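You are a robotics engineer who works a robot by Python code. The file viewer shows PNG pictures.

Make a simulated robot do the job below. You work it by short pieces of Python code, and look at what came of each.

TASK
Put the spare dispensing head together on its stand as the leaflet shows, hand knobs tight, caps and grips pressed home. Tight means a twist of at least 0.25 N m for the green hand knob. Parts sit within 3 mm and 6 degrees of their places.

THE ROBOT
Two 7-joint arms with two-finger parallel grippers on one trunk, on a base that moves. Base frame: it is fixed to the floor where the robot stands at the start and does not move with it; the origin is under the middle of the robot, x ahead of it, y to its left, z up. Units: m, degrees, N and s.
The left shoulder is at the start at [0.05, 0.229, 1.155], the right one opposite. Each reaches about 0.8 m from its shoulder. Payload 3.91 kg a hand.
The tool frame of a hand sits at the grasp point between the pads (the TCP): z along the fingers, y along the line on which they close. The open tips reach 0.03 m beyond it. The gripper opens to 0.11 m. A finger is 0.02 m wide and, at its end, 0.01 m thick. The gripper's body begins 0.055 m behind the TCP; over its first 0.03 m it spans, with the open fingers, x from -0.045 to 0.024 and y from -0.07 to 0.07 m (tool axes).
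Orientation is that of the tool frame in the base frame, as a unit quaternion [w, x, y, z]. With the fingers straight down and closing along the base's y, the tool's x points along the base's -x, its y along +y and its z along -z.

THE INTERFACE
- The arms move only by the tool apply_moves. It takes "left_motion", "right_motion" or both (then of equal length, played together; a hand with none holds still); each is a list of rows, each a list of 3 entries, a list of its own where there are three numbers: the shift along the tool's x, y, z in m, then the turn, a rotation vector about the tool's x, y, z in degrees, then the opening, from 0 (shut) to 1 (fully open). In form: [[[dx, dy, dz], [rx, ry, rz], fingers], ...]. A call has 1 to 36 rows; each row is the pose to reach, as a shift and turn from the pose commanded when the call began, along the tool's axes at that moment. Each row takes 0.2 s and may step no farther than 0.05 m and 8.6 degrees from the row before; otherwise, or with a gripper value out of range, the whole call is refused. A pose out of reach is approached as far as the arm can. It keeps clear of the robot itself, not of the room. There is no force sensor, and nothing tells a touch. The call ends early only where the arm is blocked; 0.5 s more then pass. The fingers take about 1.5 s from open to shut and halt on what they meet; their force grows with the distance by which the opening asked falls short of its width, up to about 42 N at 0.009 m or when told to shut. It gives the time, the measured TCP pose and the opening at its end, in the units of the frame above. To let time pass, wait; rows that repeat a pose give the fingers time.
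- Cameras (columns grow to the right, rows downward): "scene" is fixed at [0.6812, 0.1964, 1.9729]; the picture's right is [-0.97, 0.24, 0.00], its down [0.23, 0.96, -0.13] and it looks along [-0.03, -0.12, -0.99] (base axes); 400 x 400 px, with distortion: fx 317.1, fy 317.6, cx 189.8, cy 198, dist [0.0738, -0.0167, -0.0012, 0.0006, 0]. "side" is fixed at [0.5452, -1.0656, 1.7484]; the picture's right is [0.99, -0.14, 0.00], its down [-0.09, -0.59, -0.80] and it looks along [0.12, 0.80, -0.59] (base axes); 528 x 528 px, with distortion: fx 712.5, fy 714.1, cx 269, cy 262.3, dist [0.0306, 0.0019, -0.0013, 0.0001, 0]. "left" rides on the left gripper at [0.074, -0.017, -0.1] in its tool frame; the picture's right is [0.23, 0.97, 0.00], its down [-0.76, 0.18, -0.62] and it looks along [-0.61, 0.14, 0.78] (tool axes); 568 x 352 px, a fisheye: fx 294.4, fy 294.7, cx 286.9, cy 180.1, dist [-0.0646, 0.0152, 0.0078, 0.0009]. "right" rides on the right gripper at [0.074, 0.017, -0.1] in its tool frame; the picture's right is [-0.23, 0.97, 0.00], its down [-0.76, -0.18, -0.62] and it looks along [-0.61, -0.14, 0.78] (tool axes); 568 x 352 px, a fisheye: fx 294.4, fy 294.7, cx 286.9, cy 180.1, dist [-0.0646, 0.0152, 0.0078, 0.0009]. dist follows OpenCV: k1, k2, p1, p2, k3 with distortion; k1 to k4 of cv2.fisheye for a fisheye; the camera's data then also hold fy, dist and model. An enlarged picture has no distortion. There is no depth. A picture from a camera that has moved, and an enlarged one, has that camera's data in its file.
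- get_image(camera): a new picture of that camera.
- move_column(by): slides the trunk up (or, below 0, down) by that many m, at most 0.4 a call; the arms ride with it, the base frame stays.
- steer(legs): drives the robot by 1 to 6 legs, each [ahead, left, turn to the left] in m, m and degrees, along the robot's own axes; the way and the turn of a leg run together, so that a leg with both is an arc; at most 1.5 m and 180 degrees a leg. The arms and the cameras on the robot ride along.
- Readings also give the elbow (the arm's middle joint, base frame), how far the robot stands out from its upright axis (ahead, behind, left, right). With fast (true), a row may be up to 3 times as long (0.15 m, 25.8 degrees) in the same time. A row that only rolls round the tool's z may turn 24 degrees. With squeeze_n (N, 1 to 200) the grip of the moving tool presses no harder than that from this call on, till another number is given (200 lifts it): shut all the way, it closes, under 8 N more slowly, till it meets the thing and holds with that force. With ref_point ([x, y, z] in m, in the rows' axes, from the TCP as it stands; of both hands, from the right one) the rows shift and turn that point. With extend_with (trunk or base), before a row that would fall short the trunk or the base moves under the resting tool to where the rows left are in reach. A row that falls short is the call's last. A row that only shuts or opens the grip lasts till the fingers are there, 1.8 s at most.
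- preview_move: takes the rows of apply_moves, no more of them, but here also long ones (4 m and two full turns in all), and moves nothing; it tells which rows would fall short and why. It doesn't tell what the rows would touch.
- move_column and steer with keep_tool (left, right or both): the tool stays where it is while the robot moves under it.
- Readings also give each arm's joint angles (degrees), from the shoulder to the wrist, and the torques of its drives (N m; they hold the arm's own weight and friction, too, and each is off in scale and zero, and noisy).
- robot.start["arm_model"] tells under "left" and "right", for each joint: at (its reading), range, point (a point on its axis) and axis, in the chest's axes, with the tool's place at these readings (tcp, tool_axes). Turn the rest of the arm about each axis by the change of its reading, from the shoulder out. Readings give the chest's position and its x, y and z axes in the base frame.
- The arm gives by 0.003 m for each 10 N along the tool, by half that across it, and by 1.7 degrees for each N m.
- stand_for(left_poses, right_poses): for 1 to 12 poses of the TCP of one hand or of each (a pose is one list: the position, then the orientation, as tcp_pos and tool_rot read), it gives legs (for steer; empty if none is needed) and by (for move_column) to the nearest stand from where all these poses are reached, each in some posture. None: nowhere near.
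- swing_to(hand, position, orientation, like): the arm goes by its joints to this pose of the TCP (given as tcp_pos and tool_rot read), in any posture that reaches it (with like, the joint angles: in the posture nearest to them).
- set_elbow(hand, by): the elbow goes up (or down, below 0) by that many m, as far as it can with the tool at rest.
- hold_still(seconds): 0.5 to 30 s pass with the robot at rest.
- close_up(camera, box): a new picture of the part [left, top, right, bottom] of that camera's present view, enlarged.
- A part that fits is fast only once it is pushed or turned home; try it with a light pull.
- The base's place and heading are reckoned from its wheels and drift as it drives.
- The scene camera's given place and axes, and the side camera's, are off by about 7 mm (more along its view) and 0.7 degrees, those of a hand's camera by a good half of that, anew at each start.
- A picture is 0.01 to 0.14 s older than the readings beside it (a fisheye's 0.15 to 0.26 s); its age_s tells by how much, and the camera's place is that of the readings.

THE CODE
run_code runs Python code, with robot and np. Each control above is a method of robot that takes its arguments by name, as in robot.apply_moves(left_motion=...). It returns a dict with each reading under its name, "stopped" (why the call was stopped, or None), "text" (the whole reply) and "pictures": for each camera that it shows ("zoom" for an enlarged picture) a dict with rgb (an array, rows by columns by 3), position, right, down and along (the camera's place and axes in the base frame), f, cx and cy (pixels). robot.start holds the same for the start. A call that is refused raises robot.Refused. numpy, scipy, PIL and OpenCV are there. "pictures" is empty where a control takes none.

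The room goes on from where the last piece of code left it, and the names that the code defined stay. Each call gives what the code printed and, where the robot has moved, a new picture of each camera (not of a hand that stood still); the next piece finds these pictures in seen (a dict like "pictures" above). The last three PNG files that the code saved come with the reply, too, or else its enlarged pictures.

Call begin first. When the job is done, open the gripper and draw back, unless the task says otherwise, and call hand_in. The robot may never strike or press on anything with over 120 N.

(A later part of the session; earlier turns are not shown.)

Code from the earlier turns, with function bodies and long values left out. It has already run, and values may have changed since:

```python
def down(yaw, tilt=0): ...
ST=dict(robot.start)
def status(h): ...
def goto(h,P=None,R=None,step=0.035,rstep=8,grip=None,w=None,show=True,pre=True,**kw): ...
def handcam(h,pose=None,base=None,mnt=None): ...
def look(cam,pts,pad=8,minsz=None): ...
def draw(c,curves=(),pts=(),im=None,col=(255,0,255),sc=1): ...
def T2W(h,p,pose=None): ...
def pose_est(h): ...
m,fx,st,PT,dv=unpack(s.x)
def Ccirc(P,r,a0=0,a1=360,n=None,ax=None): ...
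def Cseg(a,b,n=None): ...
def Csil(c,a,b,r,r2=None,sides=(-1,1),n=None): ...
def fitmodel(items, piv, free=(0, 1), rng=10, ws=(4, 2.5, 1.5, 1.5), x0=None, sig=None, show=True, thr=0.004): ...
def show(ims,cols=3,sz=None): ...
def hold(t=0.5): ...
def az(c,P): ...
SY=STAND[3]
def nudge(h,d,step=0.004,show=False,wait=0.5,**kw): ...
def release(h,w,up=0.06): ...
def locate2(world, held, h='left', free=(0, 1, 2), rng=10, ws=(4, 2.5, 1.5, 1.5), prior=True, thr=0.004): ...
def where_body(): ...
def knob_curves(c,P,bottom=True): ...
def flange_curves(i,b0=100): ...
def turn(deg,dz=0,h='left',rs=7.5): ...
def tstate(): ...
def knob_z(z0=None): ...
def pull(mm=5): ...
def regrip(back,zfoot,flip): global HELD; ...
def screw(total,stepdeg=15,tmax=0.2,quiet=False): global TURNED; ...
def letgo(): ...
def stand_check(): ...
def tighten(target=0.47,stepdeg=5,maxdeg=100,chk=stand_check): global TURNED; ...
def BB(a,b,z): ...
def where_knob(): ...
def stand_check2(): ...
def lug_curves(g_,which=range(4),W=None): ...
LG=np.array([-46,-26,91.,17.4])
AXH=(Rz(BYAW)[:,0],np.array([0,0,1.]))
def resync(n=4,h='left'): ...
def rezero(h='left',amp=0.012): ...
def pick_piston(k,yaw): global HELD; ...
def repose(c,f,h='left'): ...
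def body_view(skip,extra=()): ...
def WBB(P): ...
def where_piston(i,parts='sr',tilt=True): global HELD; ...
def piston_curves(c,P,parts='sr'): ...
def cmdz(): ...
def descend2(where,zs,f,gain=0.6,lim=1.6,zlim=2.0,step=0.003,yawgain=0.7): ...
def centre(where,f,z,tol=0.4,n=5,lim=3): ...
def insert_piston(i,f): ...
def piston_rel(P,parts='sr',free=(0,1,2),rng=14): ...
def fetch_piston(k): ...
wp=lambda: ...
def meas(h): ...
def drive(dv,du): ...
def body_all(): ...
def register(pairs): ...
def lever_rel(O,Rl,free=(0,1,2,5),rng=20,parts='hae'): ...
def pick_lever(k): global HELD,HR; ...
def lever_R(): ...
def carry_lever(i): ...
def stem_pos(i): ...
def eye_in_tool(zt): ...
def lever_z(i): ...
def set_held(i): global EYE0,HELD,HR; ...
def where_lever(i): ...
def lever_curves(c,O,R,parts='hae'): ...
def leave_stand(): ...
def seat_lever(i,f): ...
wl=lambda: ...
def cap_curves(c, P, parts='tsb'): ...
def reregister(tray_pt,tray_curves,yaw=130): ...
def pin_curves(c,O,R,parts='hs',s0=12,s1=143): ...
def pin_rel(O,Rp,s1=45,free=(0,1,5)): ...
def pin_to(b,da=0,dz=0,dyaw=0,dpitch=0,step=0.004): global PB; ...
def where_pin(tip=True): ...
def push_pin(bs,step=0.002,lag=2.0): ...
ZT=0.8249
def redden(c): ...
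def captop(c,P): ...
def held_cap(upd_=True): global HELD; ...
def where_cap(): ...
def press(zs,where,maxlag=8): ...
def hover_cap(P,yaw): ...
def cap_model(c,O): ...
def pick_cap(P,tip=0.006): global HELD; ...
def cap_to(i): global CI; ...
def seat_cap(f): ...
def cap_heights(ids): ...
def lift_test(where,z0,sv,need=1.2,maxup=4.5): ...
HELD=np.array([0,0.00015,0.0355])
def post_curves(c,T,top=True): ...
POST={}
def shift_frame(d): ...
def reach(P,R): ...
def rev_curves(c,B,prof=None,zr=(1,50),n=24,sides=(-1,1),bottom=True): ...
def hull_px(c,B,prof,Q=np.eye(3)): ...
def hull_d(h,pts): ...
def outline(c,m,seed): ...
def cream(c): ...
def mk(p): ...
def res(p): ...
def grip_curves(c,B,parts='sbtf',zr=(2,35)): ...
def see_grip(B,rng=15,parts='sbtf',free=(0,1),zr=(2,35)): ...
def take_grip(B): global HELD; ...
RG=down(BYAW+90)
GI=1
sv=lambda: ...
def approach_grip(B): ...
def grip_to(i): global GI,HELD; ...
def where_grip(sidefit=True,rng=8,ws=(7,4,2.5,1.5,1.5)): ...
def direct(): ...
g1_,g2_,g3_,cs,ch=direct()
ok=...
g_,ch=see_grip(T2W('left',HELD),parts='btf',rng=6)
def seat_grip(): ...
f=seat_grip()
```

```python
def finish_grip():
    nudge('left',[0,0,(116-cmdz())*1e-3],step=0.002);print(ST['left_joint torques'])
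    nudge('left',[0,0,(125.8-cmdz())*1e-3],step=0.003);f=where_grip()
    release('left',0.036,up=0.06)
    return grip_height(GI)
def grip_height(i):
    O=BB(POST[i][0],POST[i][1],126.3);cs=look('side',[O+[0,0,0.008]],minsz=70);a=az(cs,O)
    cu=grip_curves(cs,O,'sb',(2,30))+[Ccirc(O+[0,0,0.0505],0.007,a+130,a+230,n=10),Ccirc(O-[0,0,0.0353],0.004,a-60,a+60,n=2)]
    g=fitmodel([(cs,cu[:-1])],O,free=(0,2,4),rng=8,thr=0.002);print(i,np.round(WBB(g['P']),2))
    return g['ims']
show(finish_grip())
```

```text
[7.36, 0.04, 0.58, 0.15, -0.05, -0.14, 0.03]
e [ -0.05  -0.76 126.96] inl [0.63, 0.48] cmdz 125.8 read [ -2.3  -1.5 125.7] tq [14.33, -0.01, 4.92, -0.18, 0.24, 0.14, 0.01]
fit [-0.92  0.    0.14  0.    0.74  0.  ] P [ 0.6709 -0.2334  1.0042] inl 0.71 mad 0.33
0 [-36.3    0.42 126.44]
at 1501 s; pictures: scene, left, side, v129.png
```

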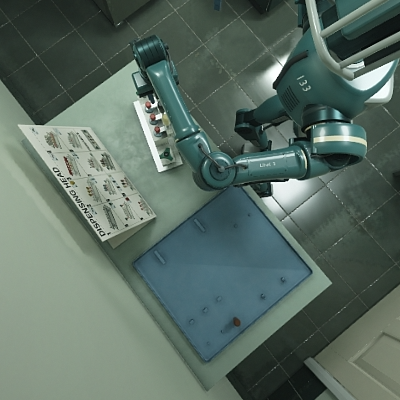

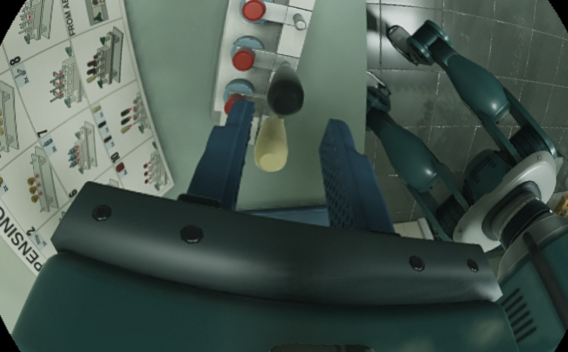

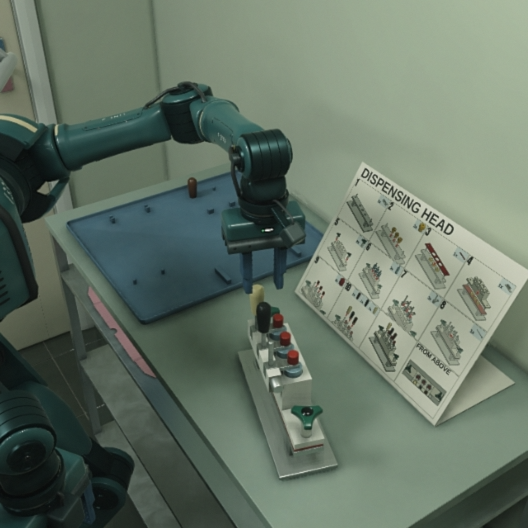

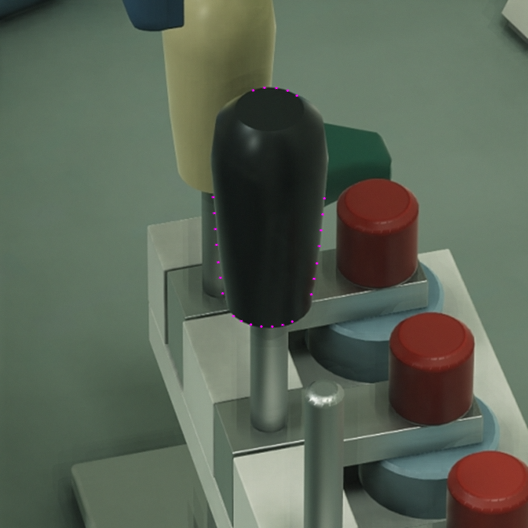

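```python
goto('left',BB(-110,40,245),show=False,grip=0.4);goto('left',[0.59,0.10,1.11],down(110),show=False)
goto('left',[0.59,0.30,1.02],down(115),show=False)
g1=PT['g1'].copy()
goto('left',[0.595,0.44,0.97],down(115.3),show=False)
goto('left',np.r_[g1[:2],0.935],down(115.3),step=0.02);hold(1);resync(4)
B=np.r_[g1[:2],ZT];f,ch=see_grip(B,rng=45,parts='sbtf')
show(f['ims'])
```

```text
left P[0.5987 0.4828 0.9325] dP(mm)[ 1.1  0.4 -2.5] dR[-0.41 -0.01 -0.07] w=0.0439 q=[95.4, 103.4, -102.0, 68.4, -88.4, 83.4, -83.7]
resync [ 0.6  0.2 -2.6] [-0.32 -0.07 -0.12]
fit [-2.7   1.46  0.    0.    0.    0.  ] P [0.5949 0.4839 0.8249] inl 0.76 mad 0.30
  in tool [ -3.11   2.32 107.51]
at 1511 s; pictures: scene, left, side, v130.png
```

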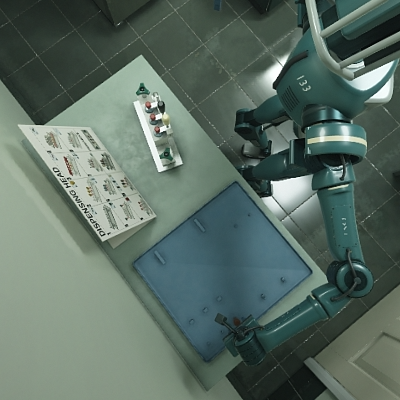

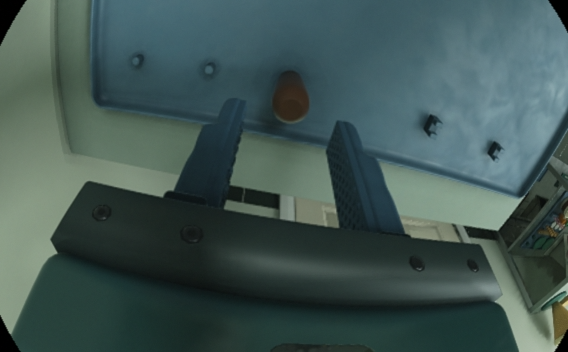

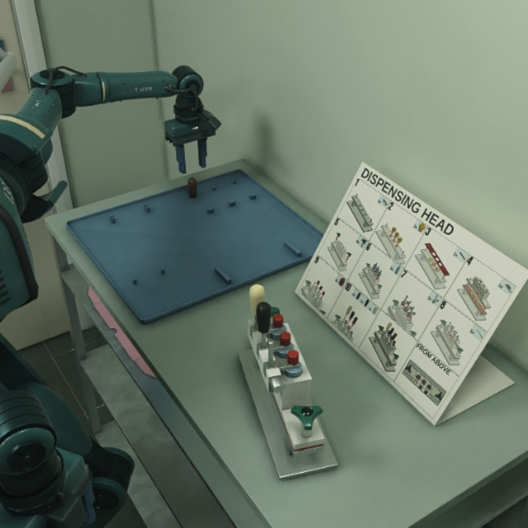

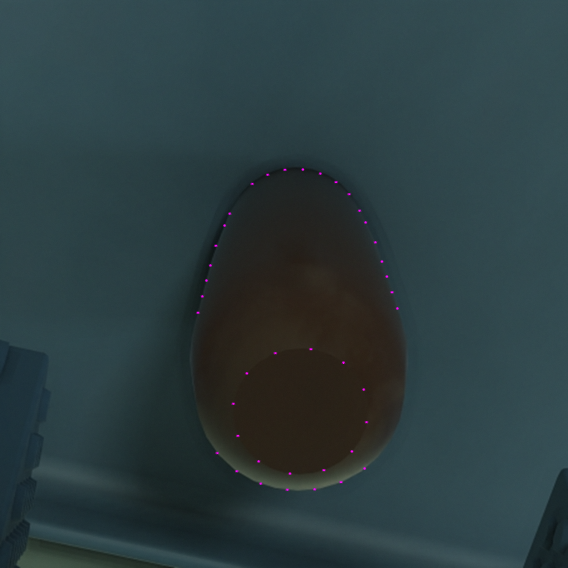

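```python
goto('left',np.r_[f['P'][:2],0.928],down(115.3),pre=False,show=False)
B=approach_grip(f['P'])
show(take_grip(B))
```

```text
fit [-0.55  0.88  0.    0.    0.    0.  ] P [0.5943 0.4848 0.8249] inl 0.81 mad 0.38
  in tool [-1.03  0.12 87.1 ]
fit [-0.88 -0.76  0.    0.    0.    0.  ] P [0.5934 0.484  0.8249] inl 0.81 mad 0.27
  in tool [ 0.32  1.12 70.1 ]
fit [0.36 0.3  0.   0.   0.   0.  ] P [0.5938 0.4843 0.8249] inl 0.74 mad 0.27
  in tool [-0.12 -0.46 54.  ]
fit [ 0.28 -0.62  0.    0.    0.    0.  ] P [0.5941 0.4837 0.8249] inl 0.78 mad 0.29
  in tool [ 0.68  0.16 54.  ]
0.0228
left P[0.5954 0.484  0.8778] dP(mm)[ 1.5 -0.4 -1.1] dR[ 0.19 -0.12 -0.07] w=0.0218 q=[93.8, 102.0, -111.7, 66.8, -83.6, 73.0, -84.6]
fit [ 0.67 -0.84  0.    0.    0.    0.  ] P [0.5945 0.4835 0.9055] inl 0.65 mad 0.24
  in tool [ 1.05 -0.1  53.45]
at 1526 s; pictures: scene, left, side, v131.png
```

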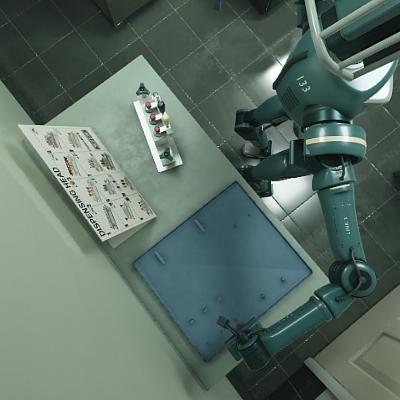

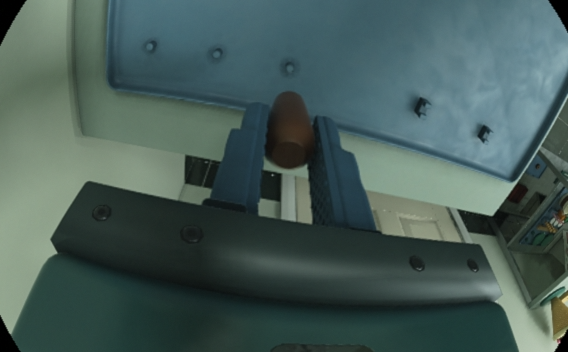

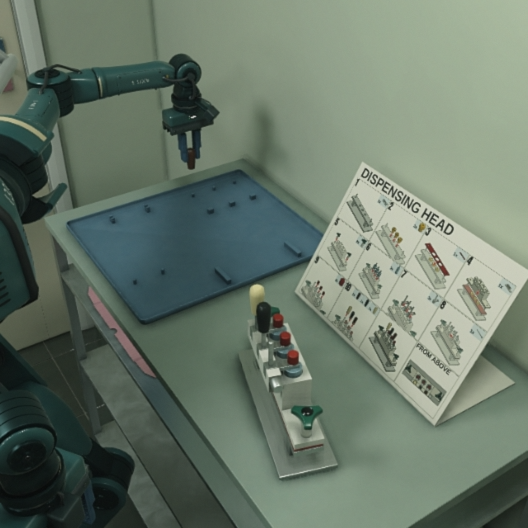

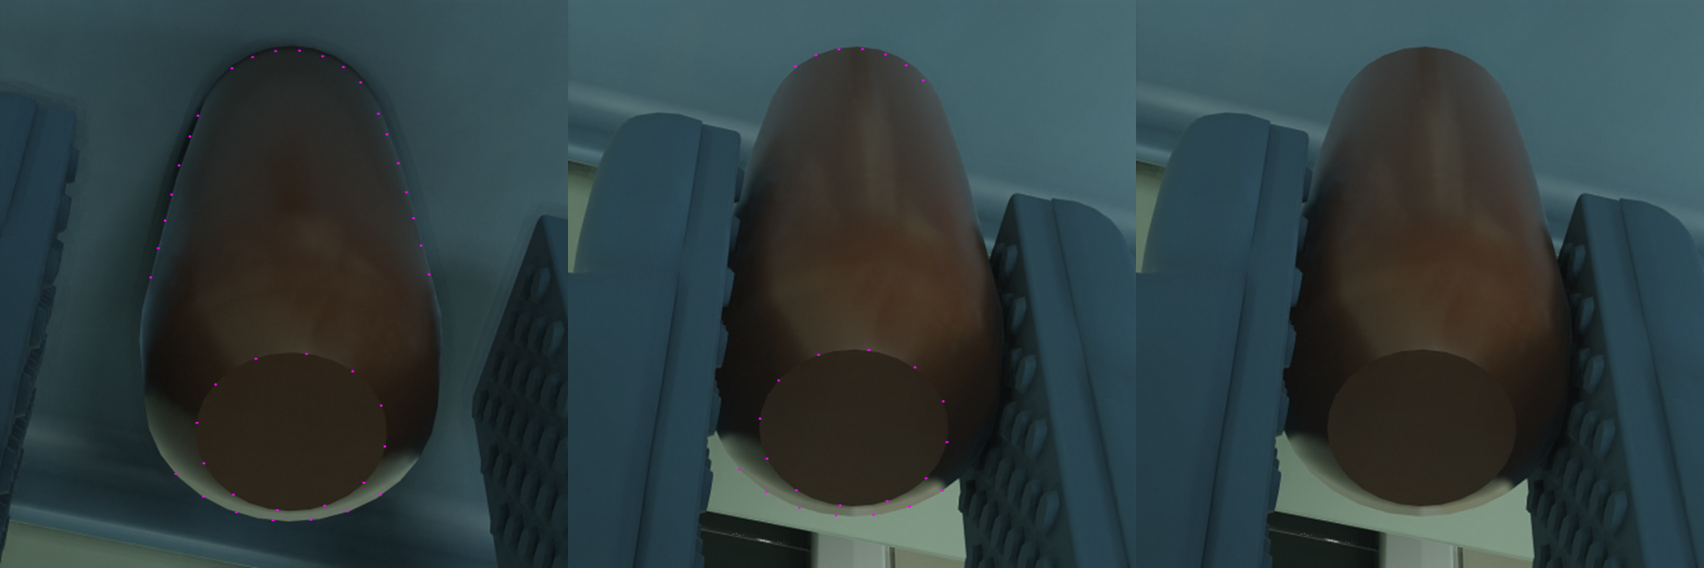

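```python
f=grip_to(-1)
g1_,g2_,g3_,cs,ch=direct()
show(g1_['ims']+g2_['ims']+g3_['ims'])
```

```text
left P[ 0.6766 -0.277   1.0849] dP(mm)[ 0.6 -0.5 -2.3] dR[-0.17  0.15  0.07] w=0.0218 q=[101.7, 9.8, -88.0, 69.3, -80.4, 97.6, -6.9]
resync [ 0.7 -1.2 -1.9] [-0.15  0.05  0.07]
fit [-0.4  -0.29  0.    0.    0.    0.  ] P [ 0.6765 -0.2791  1.0319] inl 0.69 mad 0.36
  in tool [ 1.29  0.33 53.45]
e [  1.3   -1.71 153.72] inl [0.8, 0.52] cmdz 154.1 read [ -0.2  -1.2 153.7] tq [16.07, 1.09, 5.02, -0.53, -0.09, -0.05, 0.06]
e [  1.22  -1.93 154.62] inl [0.99] cmdz 154.1 read [ -0.2  -1.2 153.7] tq [16.07, 1.09, 5.02, -0.53, -0.09, -0.05, 0.06]
side grip [-34.85 -45.27 153.53] 0.64 side post [-36.04 -43.77 140.33] 0.86 | hand post [-37.16 -43.57 140.3 ] 0.75 cmd grip [-35.93 -45.61 154.05] post [-36.05 -43.77 140.3 ]
at 1538 s; pictures: scene, left, side, v132.png, v133.png
```

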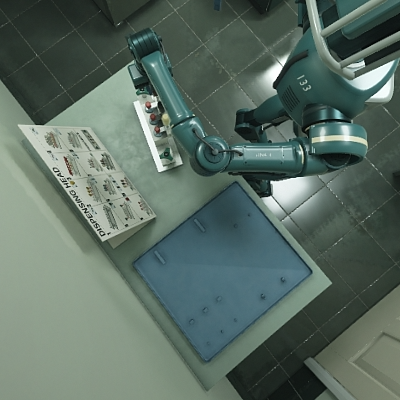

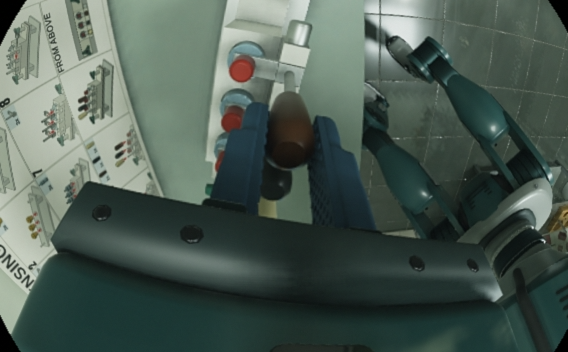

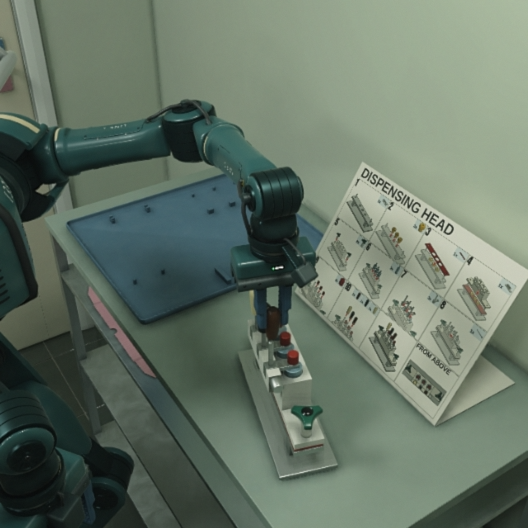

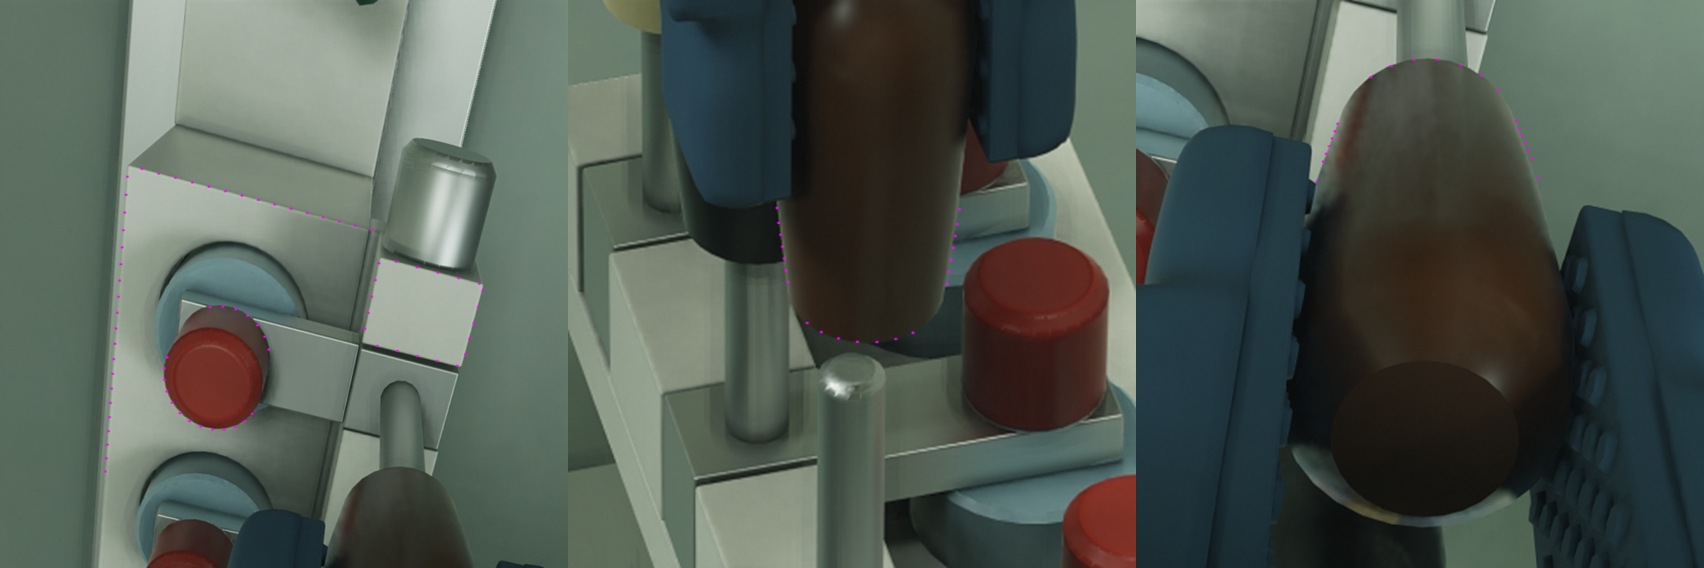

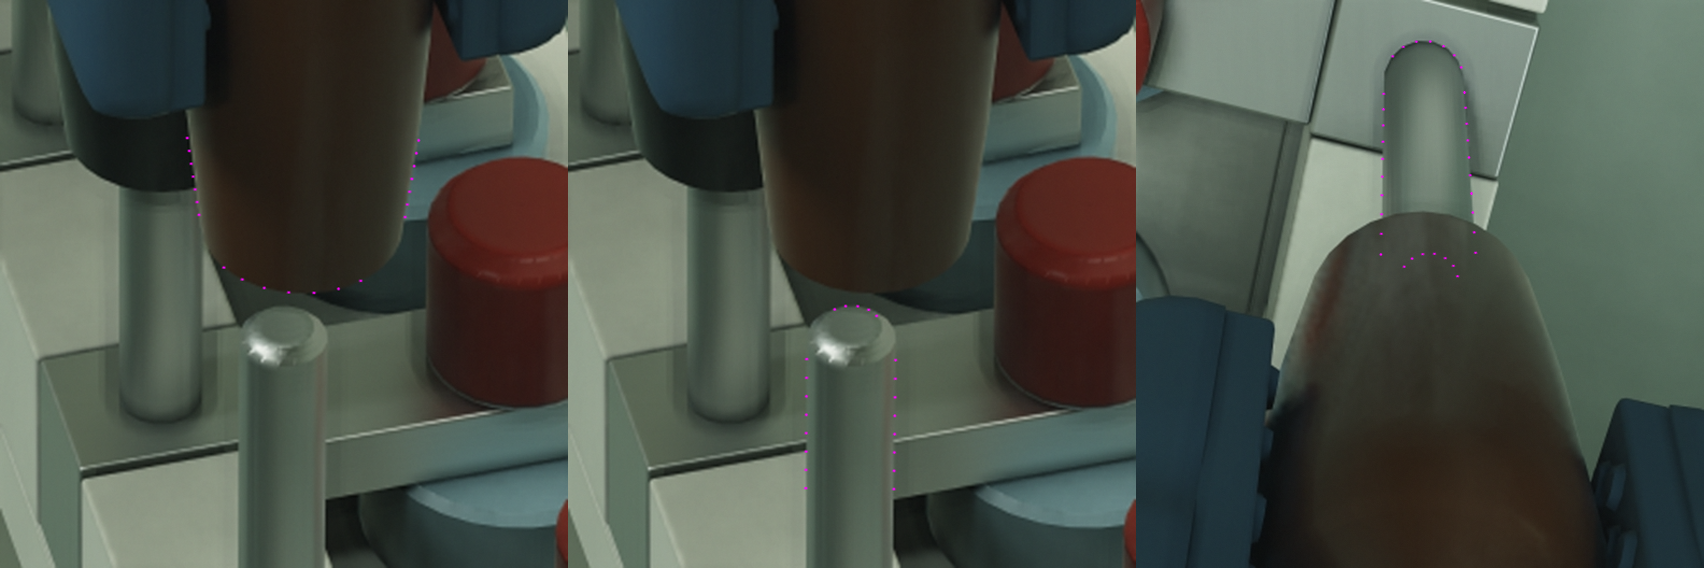

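```python
f,ok=descend2(where_grip,[149,144],f,lim=3,zlim=3,step=0.004)
f,ok=centre(where_grip,f,144);print(ok)
if ok:
    f,ok=descend2(where_grip,[141,138.5,136,133,130,127.5],f,gain=0.4,lim=1.8,zlim=2.2,step=0.002)
print(ok)
show(f['ims'])
```

```text
e [ -0.36  -0.2  149.5 ] inl [0.69, 0.62] cmdz 149.0 read [ -2.3  -1.6 149.1] tq [16.04, 0.28, 5.16, -0.95, -0.09, -0.06, 0.0]
e [ -0.57  -0.36 143.59] inl [0.81, 0.71] cmdz 144.0 read [ -1.2  -0.8 144.2] tq [16.32, 1.06, 5.15, -0.92, -0.11, -0.05, 0.06]
e [  0.43  -0.79 144.75] inl [0.7, 0.71] cmdz 144.0 read [  0.1  -0.9 143.9] tq [16.05, 0.59, 5.27, -0.5, -0.06, -0.03, 0.03]
e [  0.83   0.19 144.66] inl [0.71, 0.74] cmdz 144.0 read [  0.5  -0.8 144.7] tq [16.2, 0.47, 5.14, -0.81, -0.08, -0.06, 0.04]
e [  0.78   0.13 144.66] inl [0.71, 0.74] cmdz 144.0 read [  0.4  -0.9 144.8] tq [16.09, 0.66, 5.23, -0.51, -0.09, -0.04, 0.01]
e [  0.73   0.14 144.68] inl [0.68, 0.69] cmdz 144.0 read [  0.4  -0.9 144.8] tq [16.02, 0.82, 5.16, -0.77, -0.09, -0.04, 0.03]
e [ -0.12   0.57 144.57] inl [0.78, 0.67] cmdz 144.0 read [ -0.7   0.7 145. ] tq [16.08, 0.7, 5.02, -0.71, -0.1, -0.08, 0.02]
True
e [ -0.61  -0.35 141.46] inl [0.79, 0.79] cmdz 141.0 read [ -1.7  -0.8 140.6] tq [16.34, 0.48, 5.11, -0.7, -0.1, -0.05, 0.03]
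e [ -0.73  -0.5  139.29] inl [0.83, 0.76] cmdz 138.5 read [ -1.6   0.3 139.1] tq [16.21, 1.14, 5.34, -0.65, -0.09, -0.05, 0.02]
e [  0.12   0.79 136.37] inl [0.86, 0.33] cmdz 136.0 read [ -0.4  -1.3 136.5] tq [16.23, 0.89, 5.37, -0.6, -0.07, 0.05, 0.04]
e [  0.05   0.43 132.96] inl [0.97, 0.31] cmdz 133.0 read [ -1.7  -0.7 131.9] tq [15.87, 1.05, 5.11, -0.69, -0.08, 0.01, 0.01]
e [  0.69   0.13 130.24] inl [0.94, 0.43] cmdz 130.0 read [ -0.    0.2 129.6] tq [16.0, 1.18, 5.13, -0.59, -0.09, -0.05, 0.05]
e [  0.3   -0.74 127.38] inl [0.77, 0.43] cmdz 127.5 read [ -1.1  -1.6 127.5] tq [15.92, 1.25, 5.28, -0.63, -0.08, -0.08, 0.01]
True
at 1553 s; pictures: scene, left, side, v134.png
```

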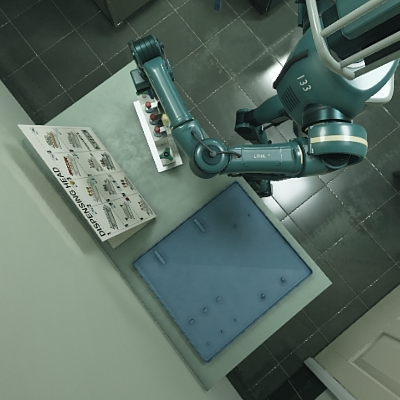

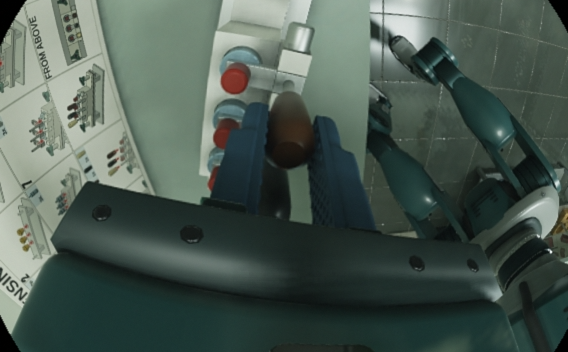

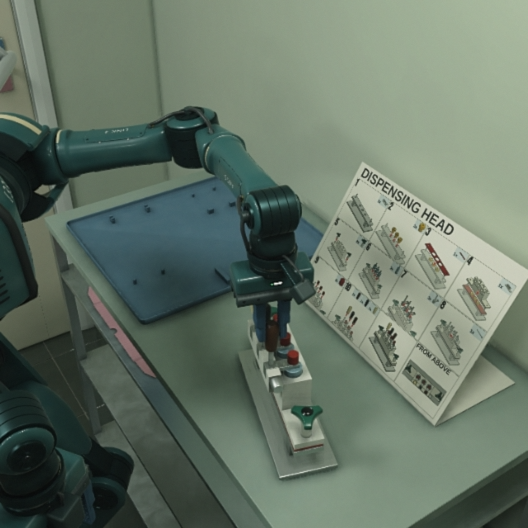

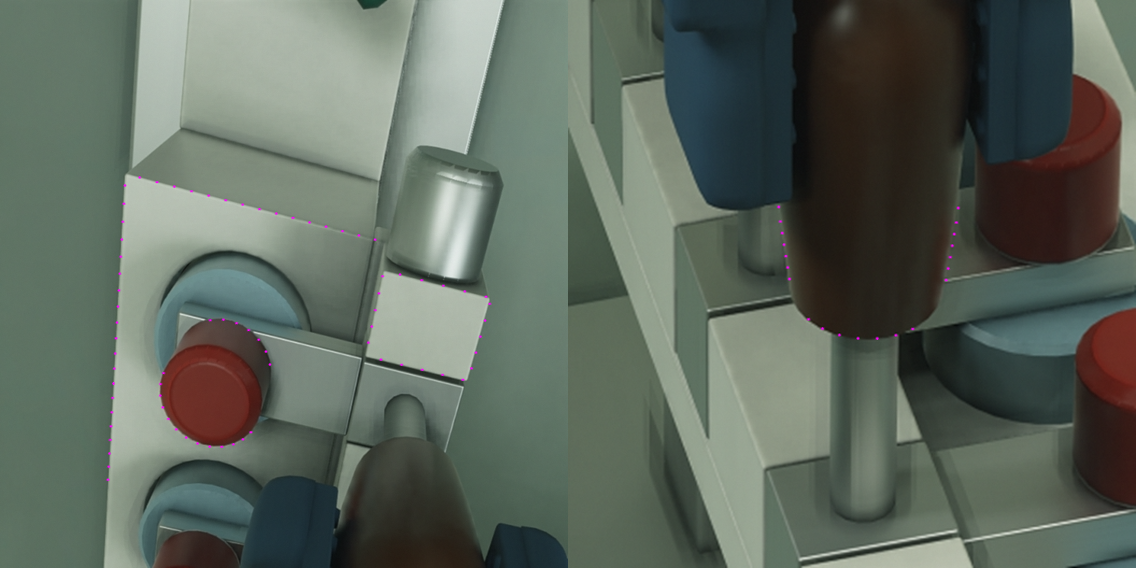

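```python
f=seat_grip()
```

```text
124 read 125.2 [15.52, 0.45, 4.8, -0.61, -0.05, -0.03, 0.02]
121 read 125.6 [12.46, 0.14, 3.03, -0.42, -0.06, -0.02, 0.04]
118 read 125.8 [8.73, -0.07, 0.95, 0.09, 0.04, -0.2, 0.04]
115.5 read 125.9 [7.37, -0.17, 0.1, 0.28, 0.07, -0.25, 0.01]
114 read 125.9 [5.65, -0.5, -0.62, 0.46, 0.09, -0.32, 0.05]
e [ -0.48  -0.21 126.62] inl [0.85, 0.33] cmdz 125.3 read [ -2.6  -0.6 126.1] tq [14.25, 0.41, 4.61, -0.07, 0.33, 0.22, -0.01]
e [ -0.52   0.03 126.88] inl [0.91, 0.4] cmdz 127.2 read [ -2.6  -0.7 126.6] tq [17.57, 0.77, 5.63, -0.94, -0.14, 0.08, 0.04]
e [ -0.12   0.   127.31] inl [0.99, 0.1] cmdz 128.1 read [ -1.6  -1.6 127.7] tq [17.07, 0.39, 5.73, -0.9, -0.1, -0.02, 0.04]
e [ -0.1   -0.06 127.41] inl [0.91, 0.43] cmdz 129.0 read [ -1.3  -1.4 128. ] tq [18.29, 0.79, 6.67, -0.92, -0.16, -0.07, 0.03]
at 1566 s; pictures: scene, side, v135.png
```

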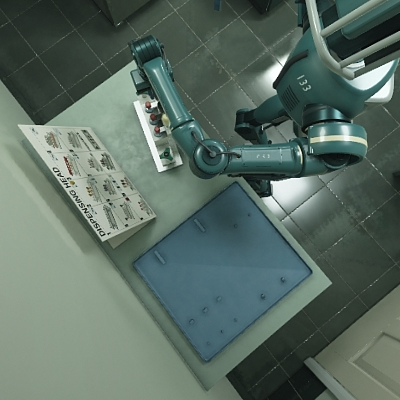

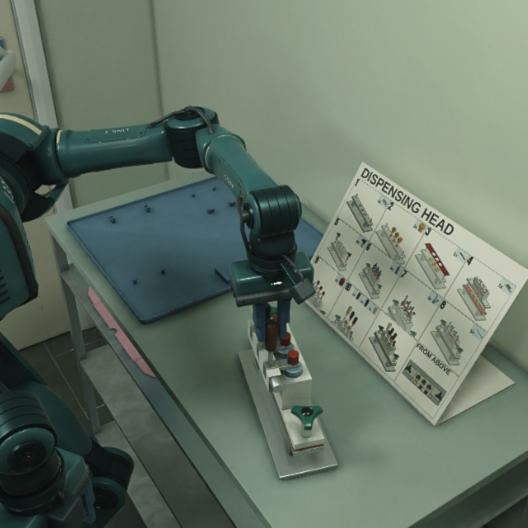

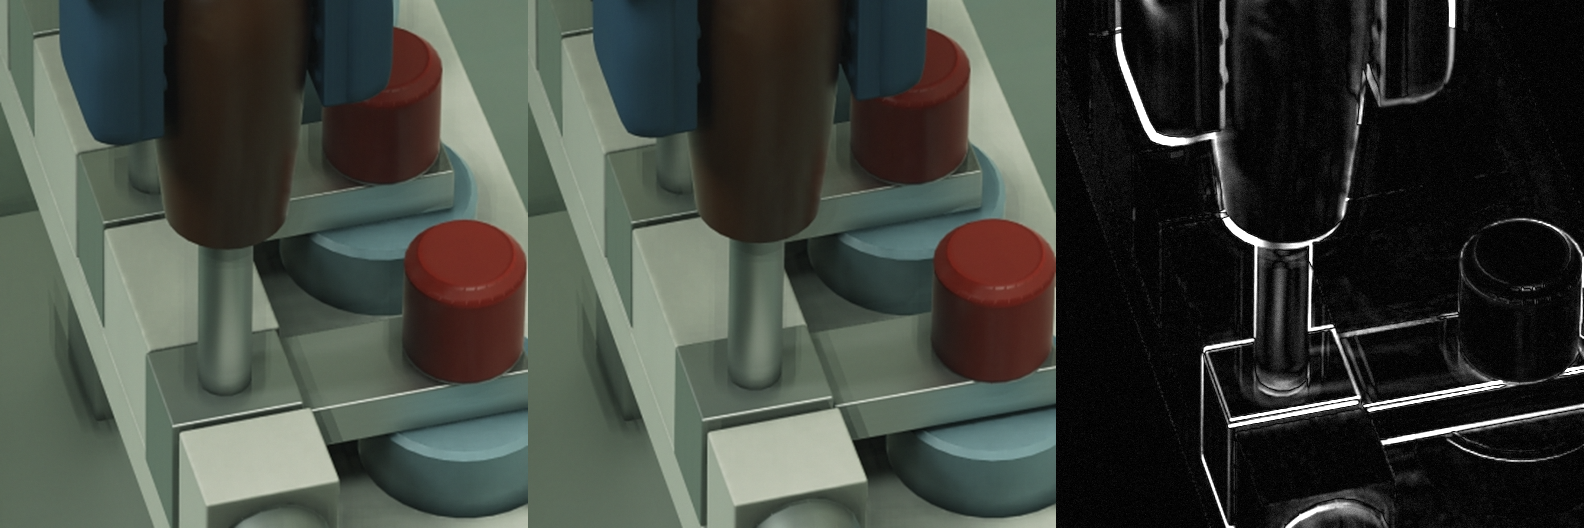

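```python
ims=finish_grip()
goto('left',BB(-25,-10,250),down(140),show=False,grip=1.0);goto('left',BB(-25,0,245),down(SY+180),show=False);goto('left',BB(-25,0,240),show=False);hold(1);resync(3)
CI=0
ims2=cap_heights([1,0,-1])
ch=look('left',[BB(a,b,z) for a,z in((-46,170),(30,30)) for b in(-140,140)],pad=8)
cs=look('side',[BB(a,b,z) for a in(-50,40) for b in(-160,160) for z in(-50,170)],pad=0)
show([ims[0],ch['rgb'],cs['rgb']])
show(ims2)
```

```text
[7.75, 0.13, 0.6, 0.29, 0.03, -0.4, 0.05]
e [  0.23  -0.03 126.42] inl [0.88, 0.4] cmdz 125.8 read [ -0.7  -1.  125.4] tq [14.87, 0.96, 4.29, -0.49, -0.21, 0.33, 0.06]
fit [-0.32  0.    0.19  0.    0.05  0.  ] P [ 0.6759 -0.2773  1.0043] inl 0.60 mad 0.43
-1 [-36.36 -43.73 126.49]
resync [ 0.2 -1.2 -0.3] [ 0.27 -0.19 -0.06]
cap 1 [-0.03 44.07 91.54] 0.39
cap 0 [-0.97  0.16 90.87] 0.27
cap -1 [ -0.41 -43.54  90.36] 0.45
at 1578 s; pictures: scene, left, side, v136.png, v137.png
```

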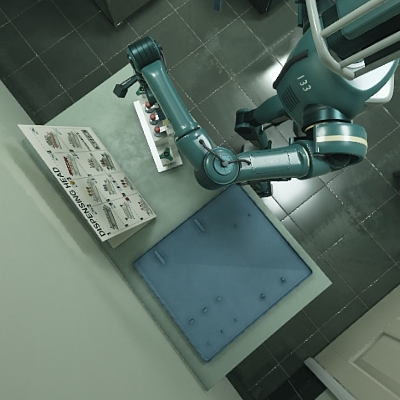

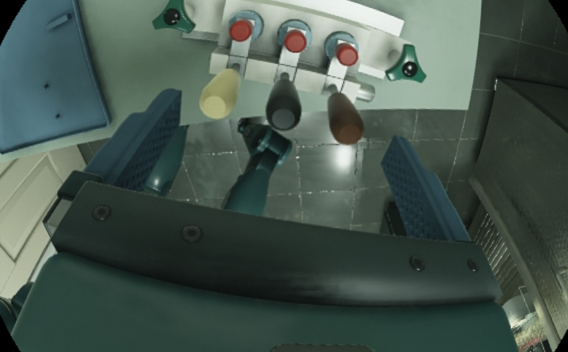

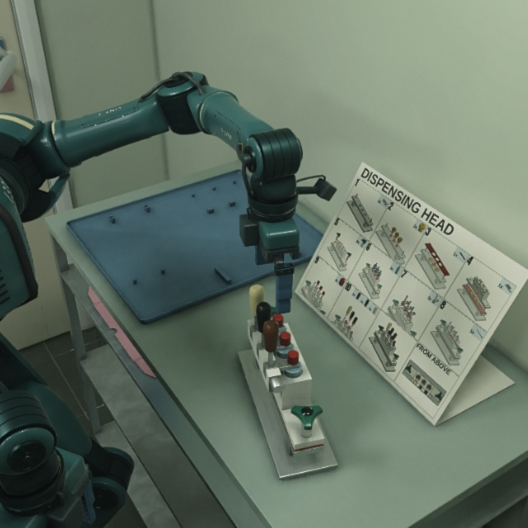

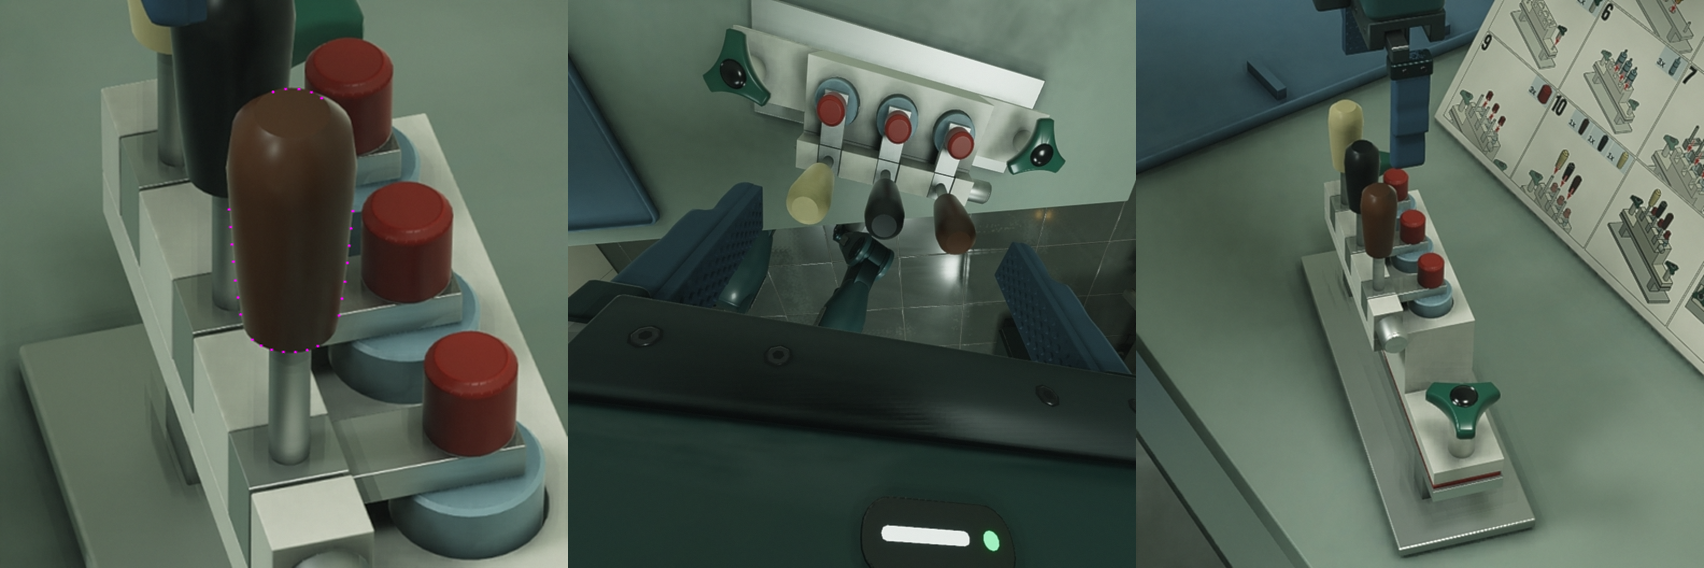

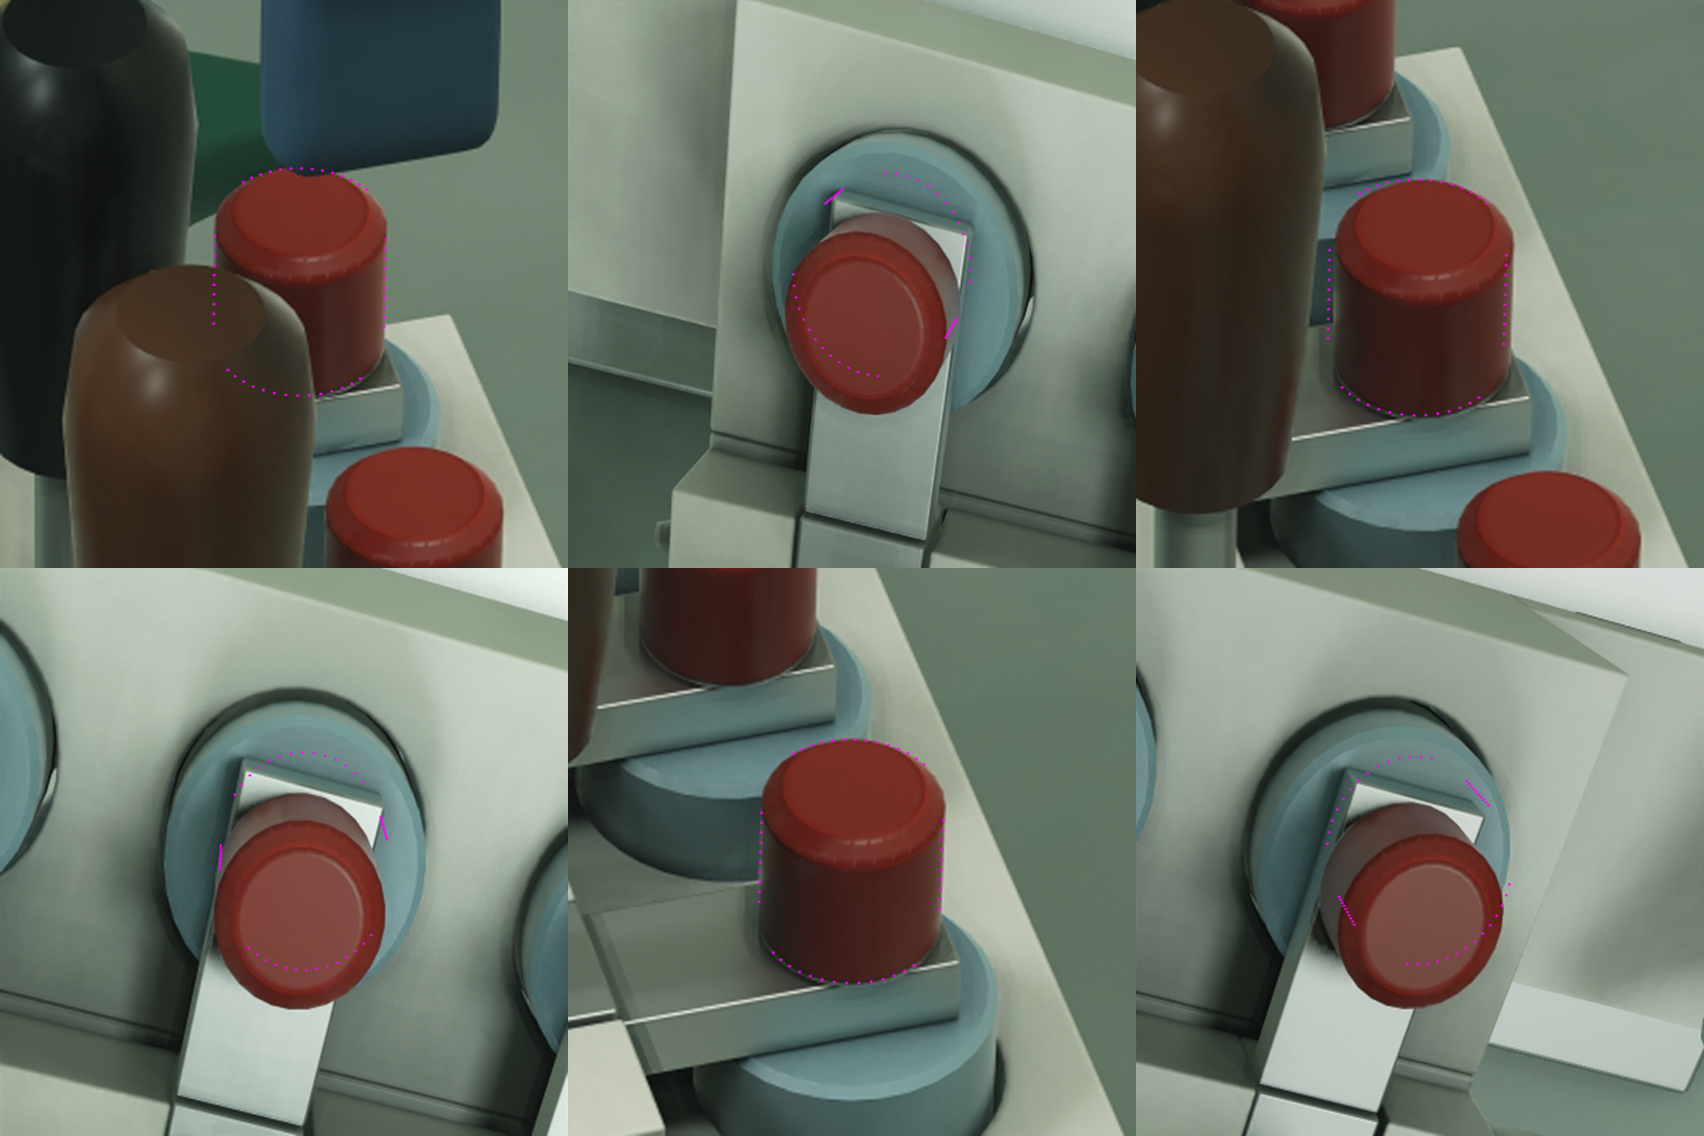

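```python
ch,cu=body_all();fb=locate2([(ch,cu)],[],free=(0,1,2,5),rng=30);print(fb['x'],fb['inl'])
a=handcam('left',fb['pose'],look('left',[BB(-36,-75,81)],minsz=60));b=handcam('left',fb['pose'],look('left',[BB(-36,68,81)],minsz=60))
pin=[Ccirc(BB(-36,-68,81.1),0.0075,ax=AXH)[0],Ccirc(BB(-36,-86,81.1),0.0075,ax=AXH)[0],BB(-36,72,81.1)[None]]
goto('left',BB(-90,60,260),down(165),show=False);goto('left',[0.56,0.10,1.13],down(150));hold(1)
c=look('side',[BB(-36,-77,81)],minsz=60)
P=BB(-36,-86,81.1);g_=fitmodel([(c,[Ccirc(P,0.007,ax=AXH)])],P,free=(0,1),rng=6,thr=0.002);print('pin end',np.round(WBB(g_['P']),2))
cs=look('side',[BB(a_,b_,z) for a_ in(-50,40) for b_ in(-160,160) for z in(-50,170)],pad=0)
sc=look('scene',[BB(0,b_,60) for b_ in(-160,160)],pad=10)
cu=[Cseg(BB(24,-65,69.6),BB(24,65,69.6),50),Cseg(BB(-24,-68,69.6),BB(23,-68,69.6),30)]+lug_curves(LG,[0])
cb=look('side',[BB(0,0,70)],minsz=130);gb=fitmodel([(cb,cu)],BB(0,0,70),free=(0,1,5),rng=5)
show([draw(a,pin),draw(b,pin),draw(c,pin),cs['rgb'],sc['rgb'],gb['ims'][0]])
```

```text
[ 1.7349  1.6098  0.3471 -0.0195  0.0451 -0.023 ] [0.92]
left P[0.5598 0.0996 1.1342] dP(mm)[-0.2 -0.4  4.2] dR[-0.16  0.28 -0.31] w=0.1097 q=[111.1, 82.5, -78.7, 125.4, -67.4, 114.0, 33.9]
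fit [-0.02  0.03  0.    0.    0.    0.  ] P [ 0.681  -0.3192  0.9589] inl 0.32 mad 0.70
pin end [-36.01 -85.97  81.1 ]
fit [-0.13  0.16  0.    0.    0.    0.05] P [ 0.7069 -0.2296  0.9478] inl 0.80 mad 0.14
at 1583 s; pictures: scene, left, side, v138.png
```

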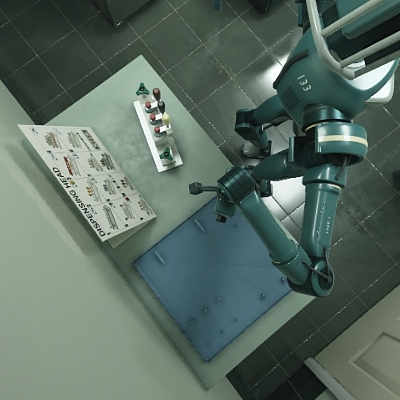

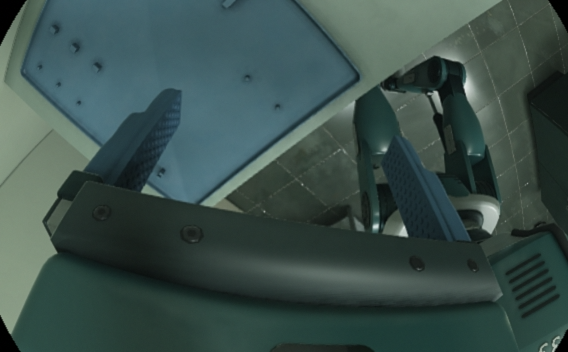

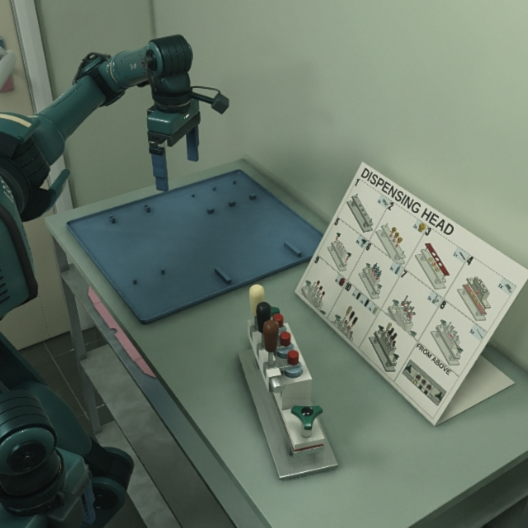

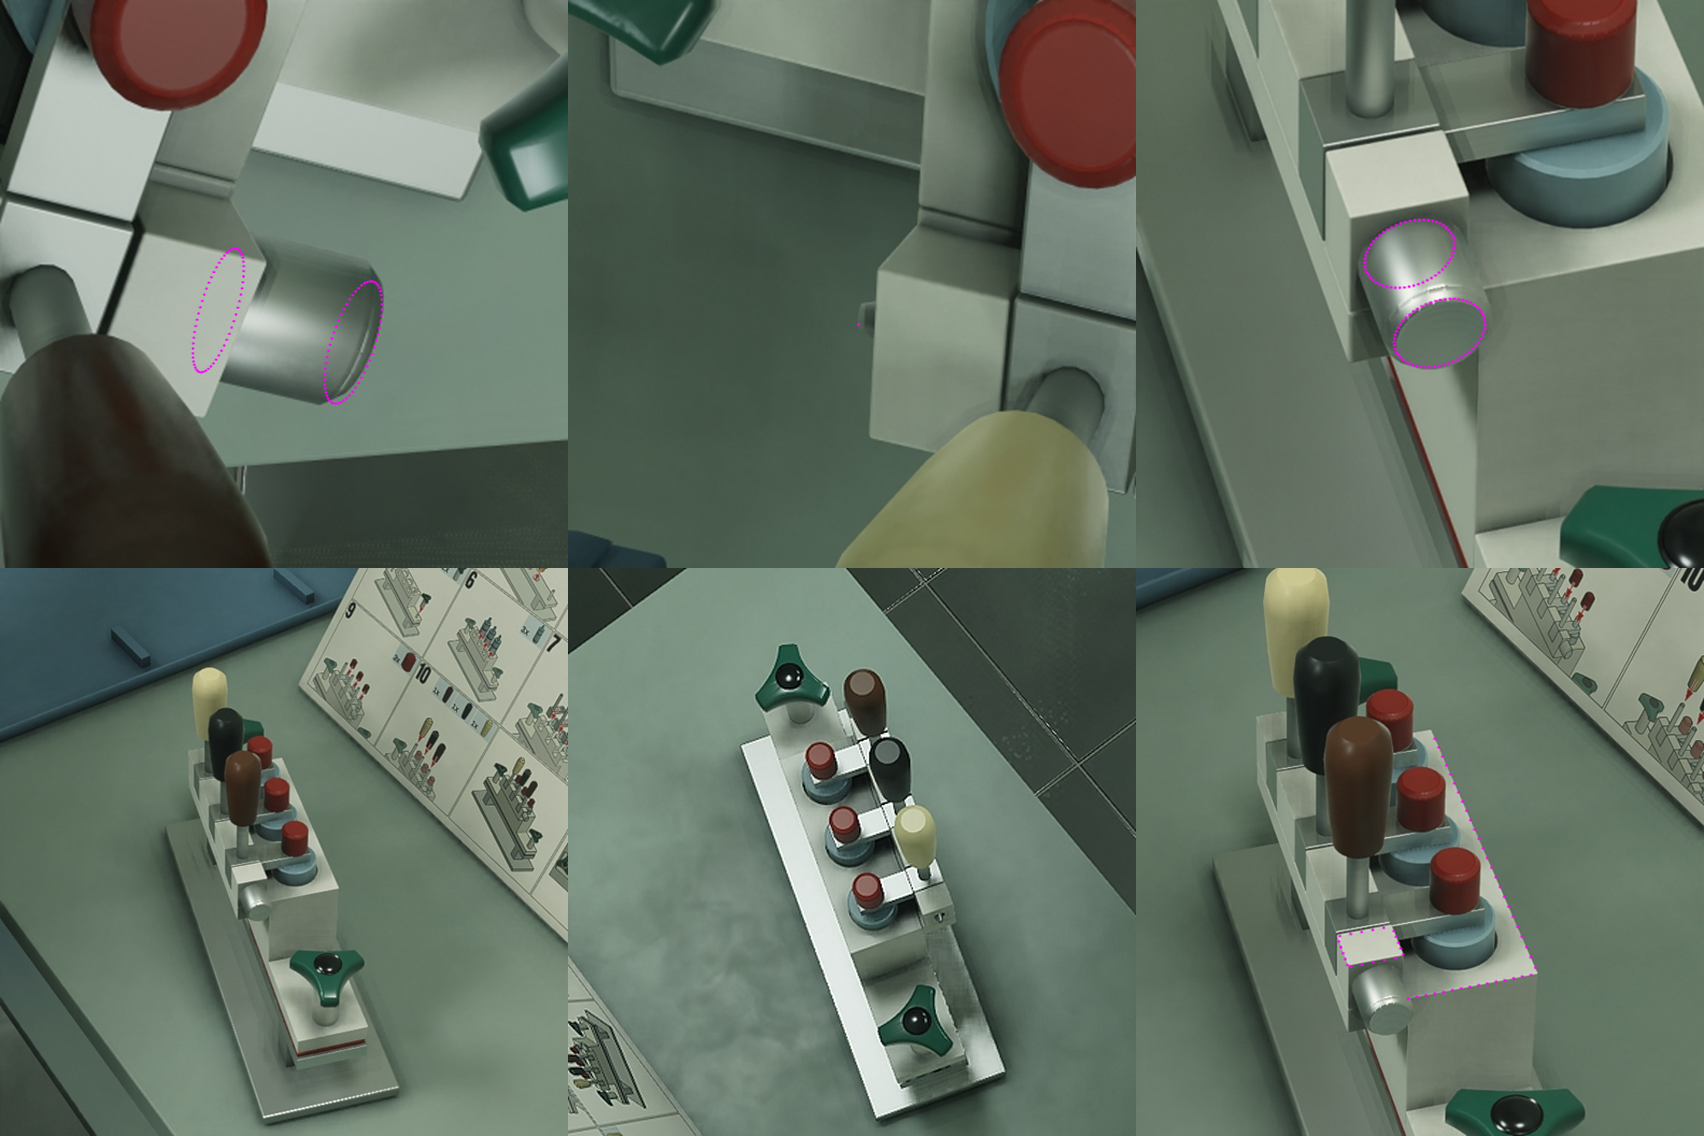

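Request:
hand_in()

```text
Handed in.
```

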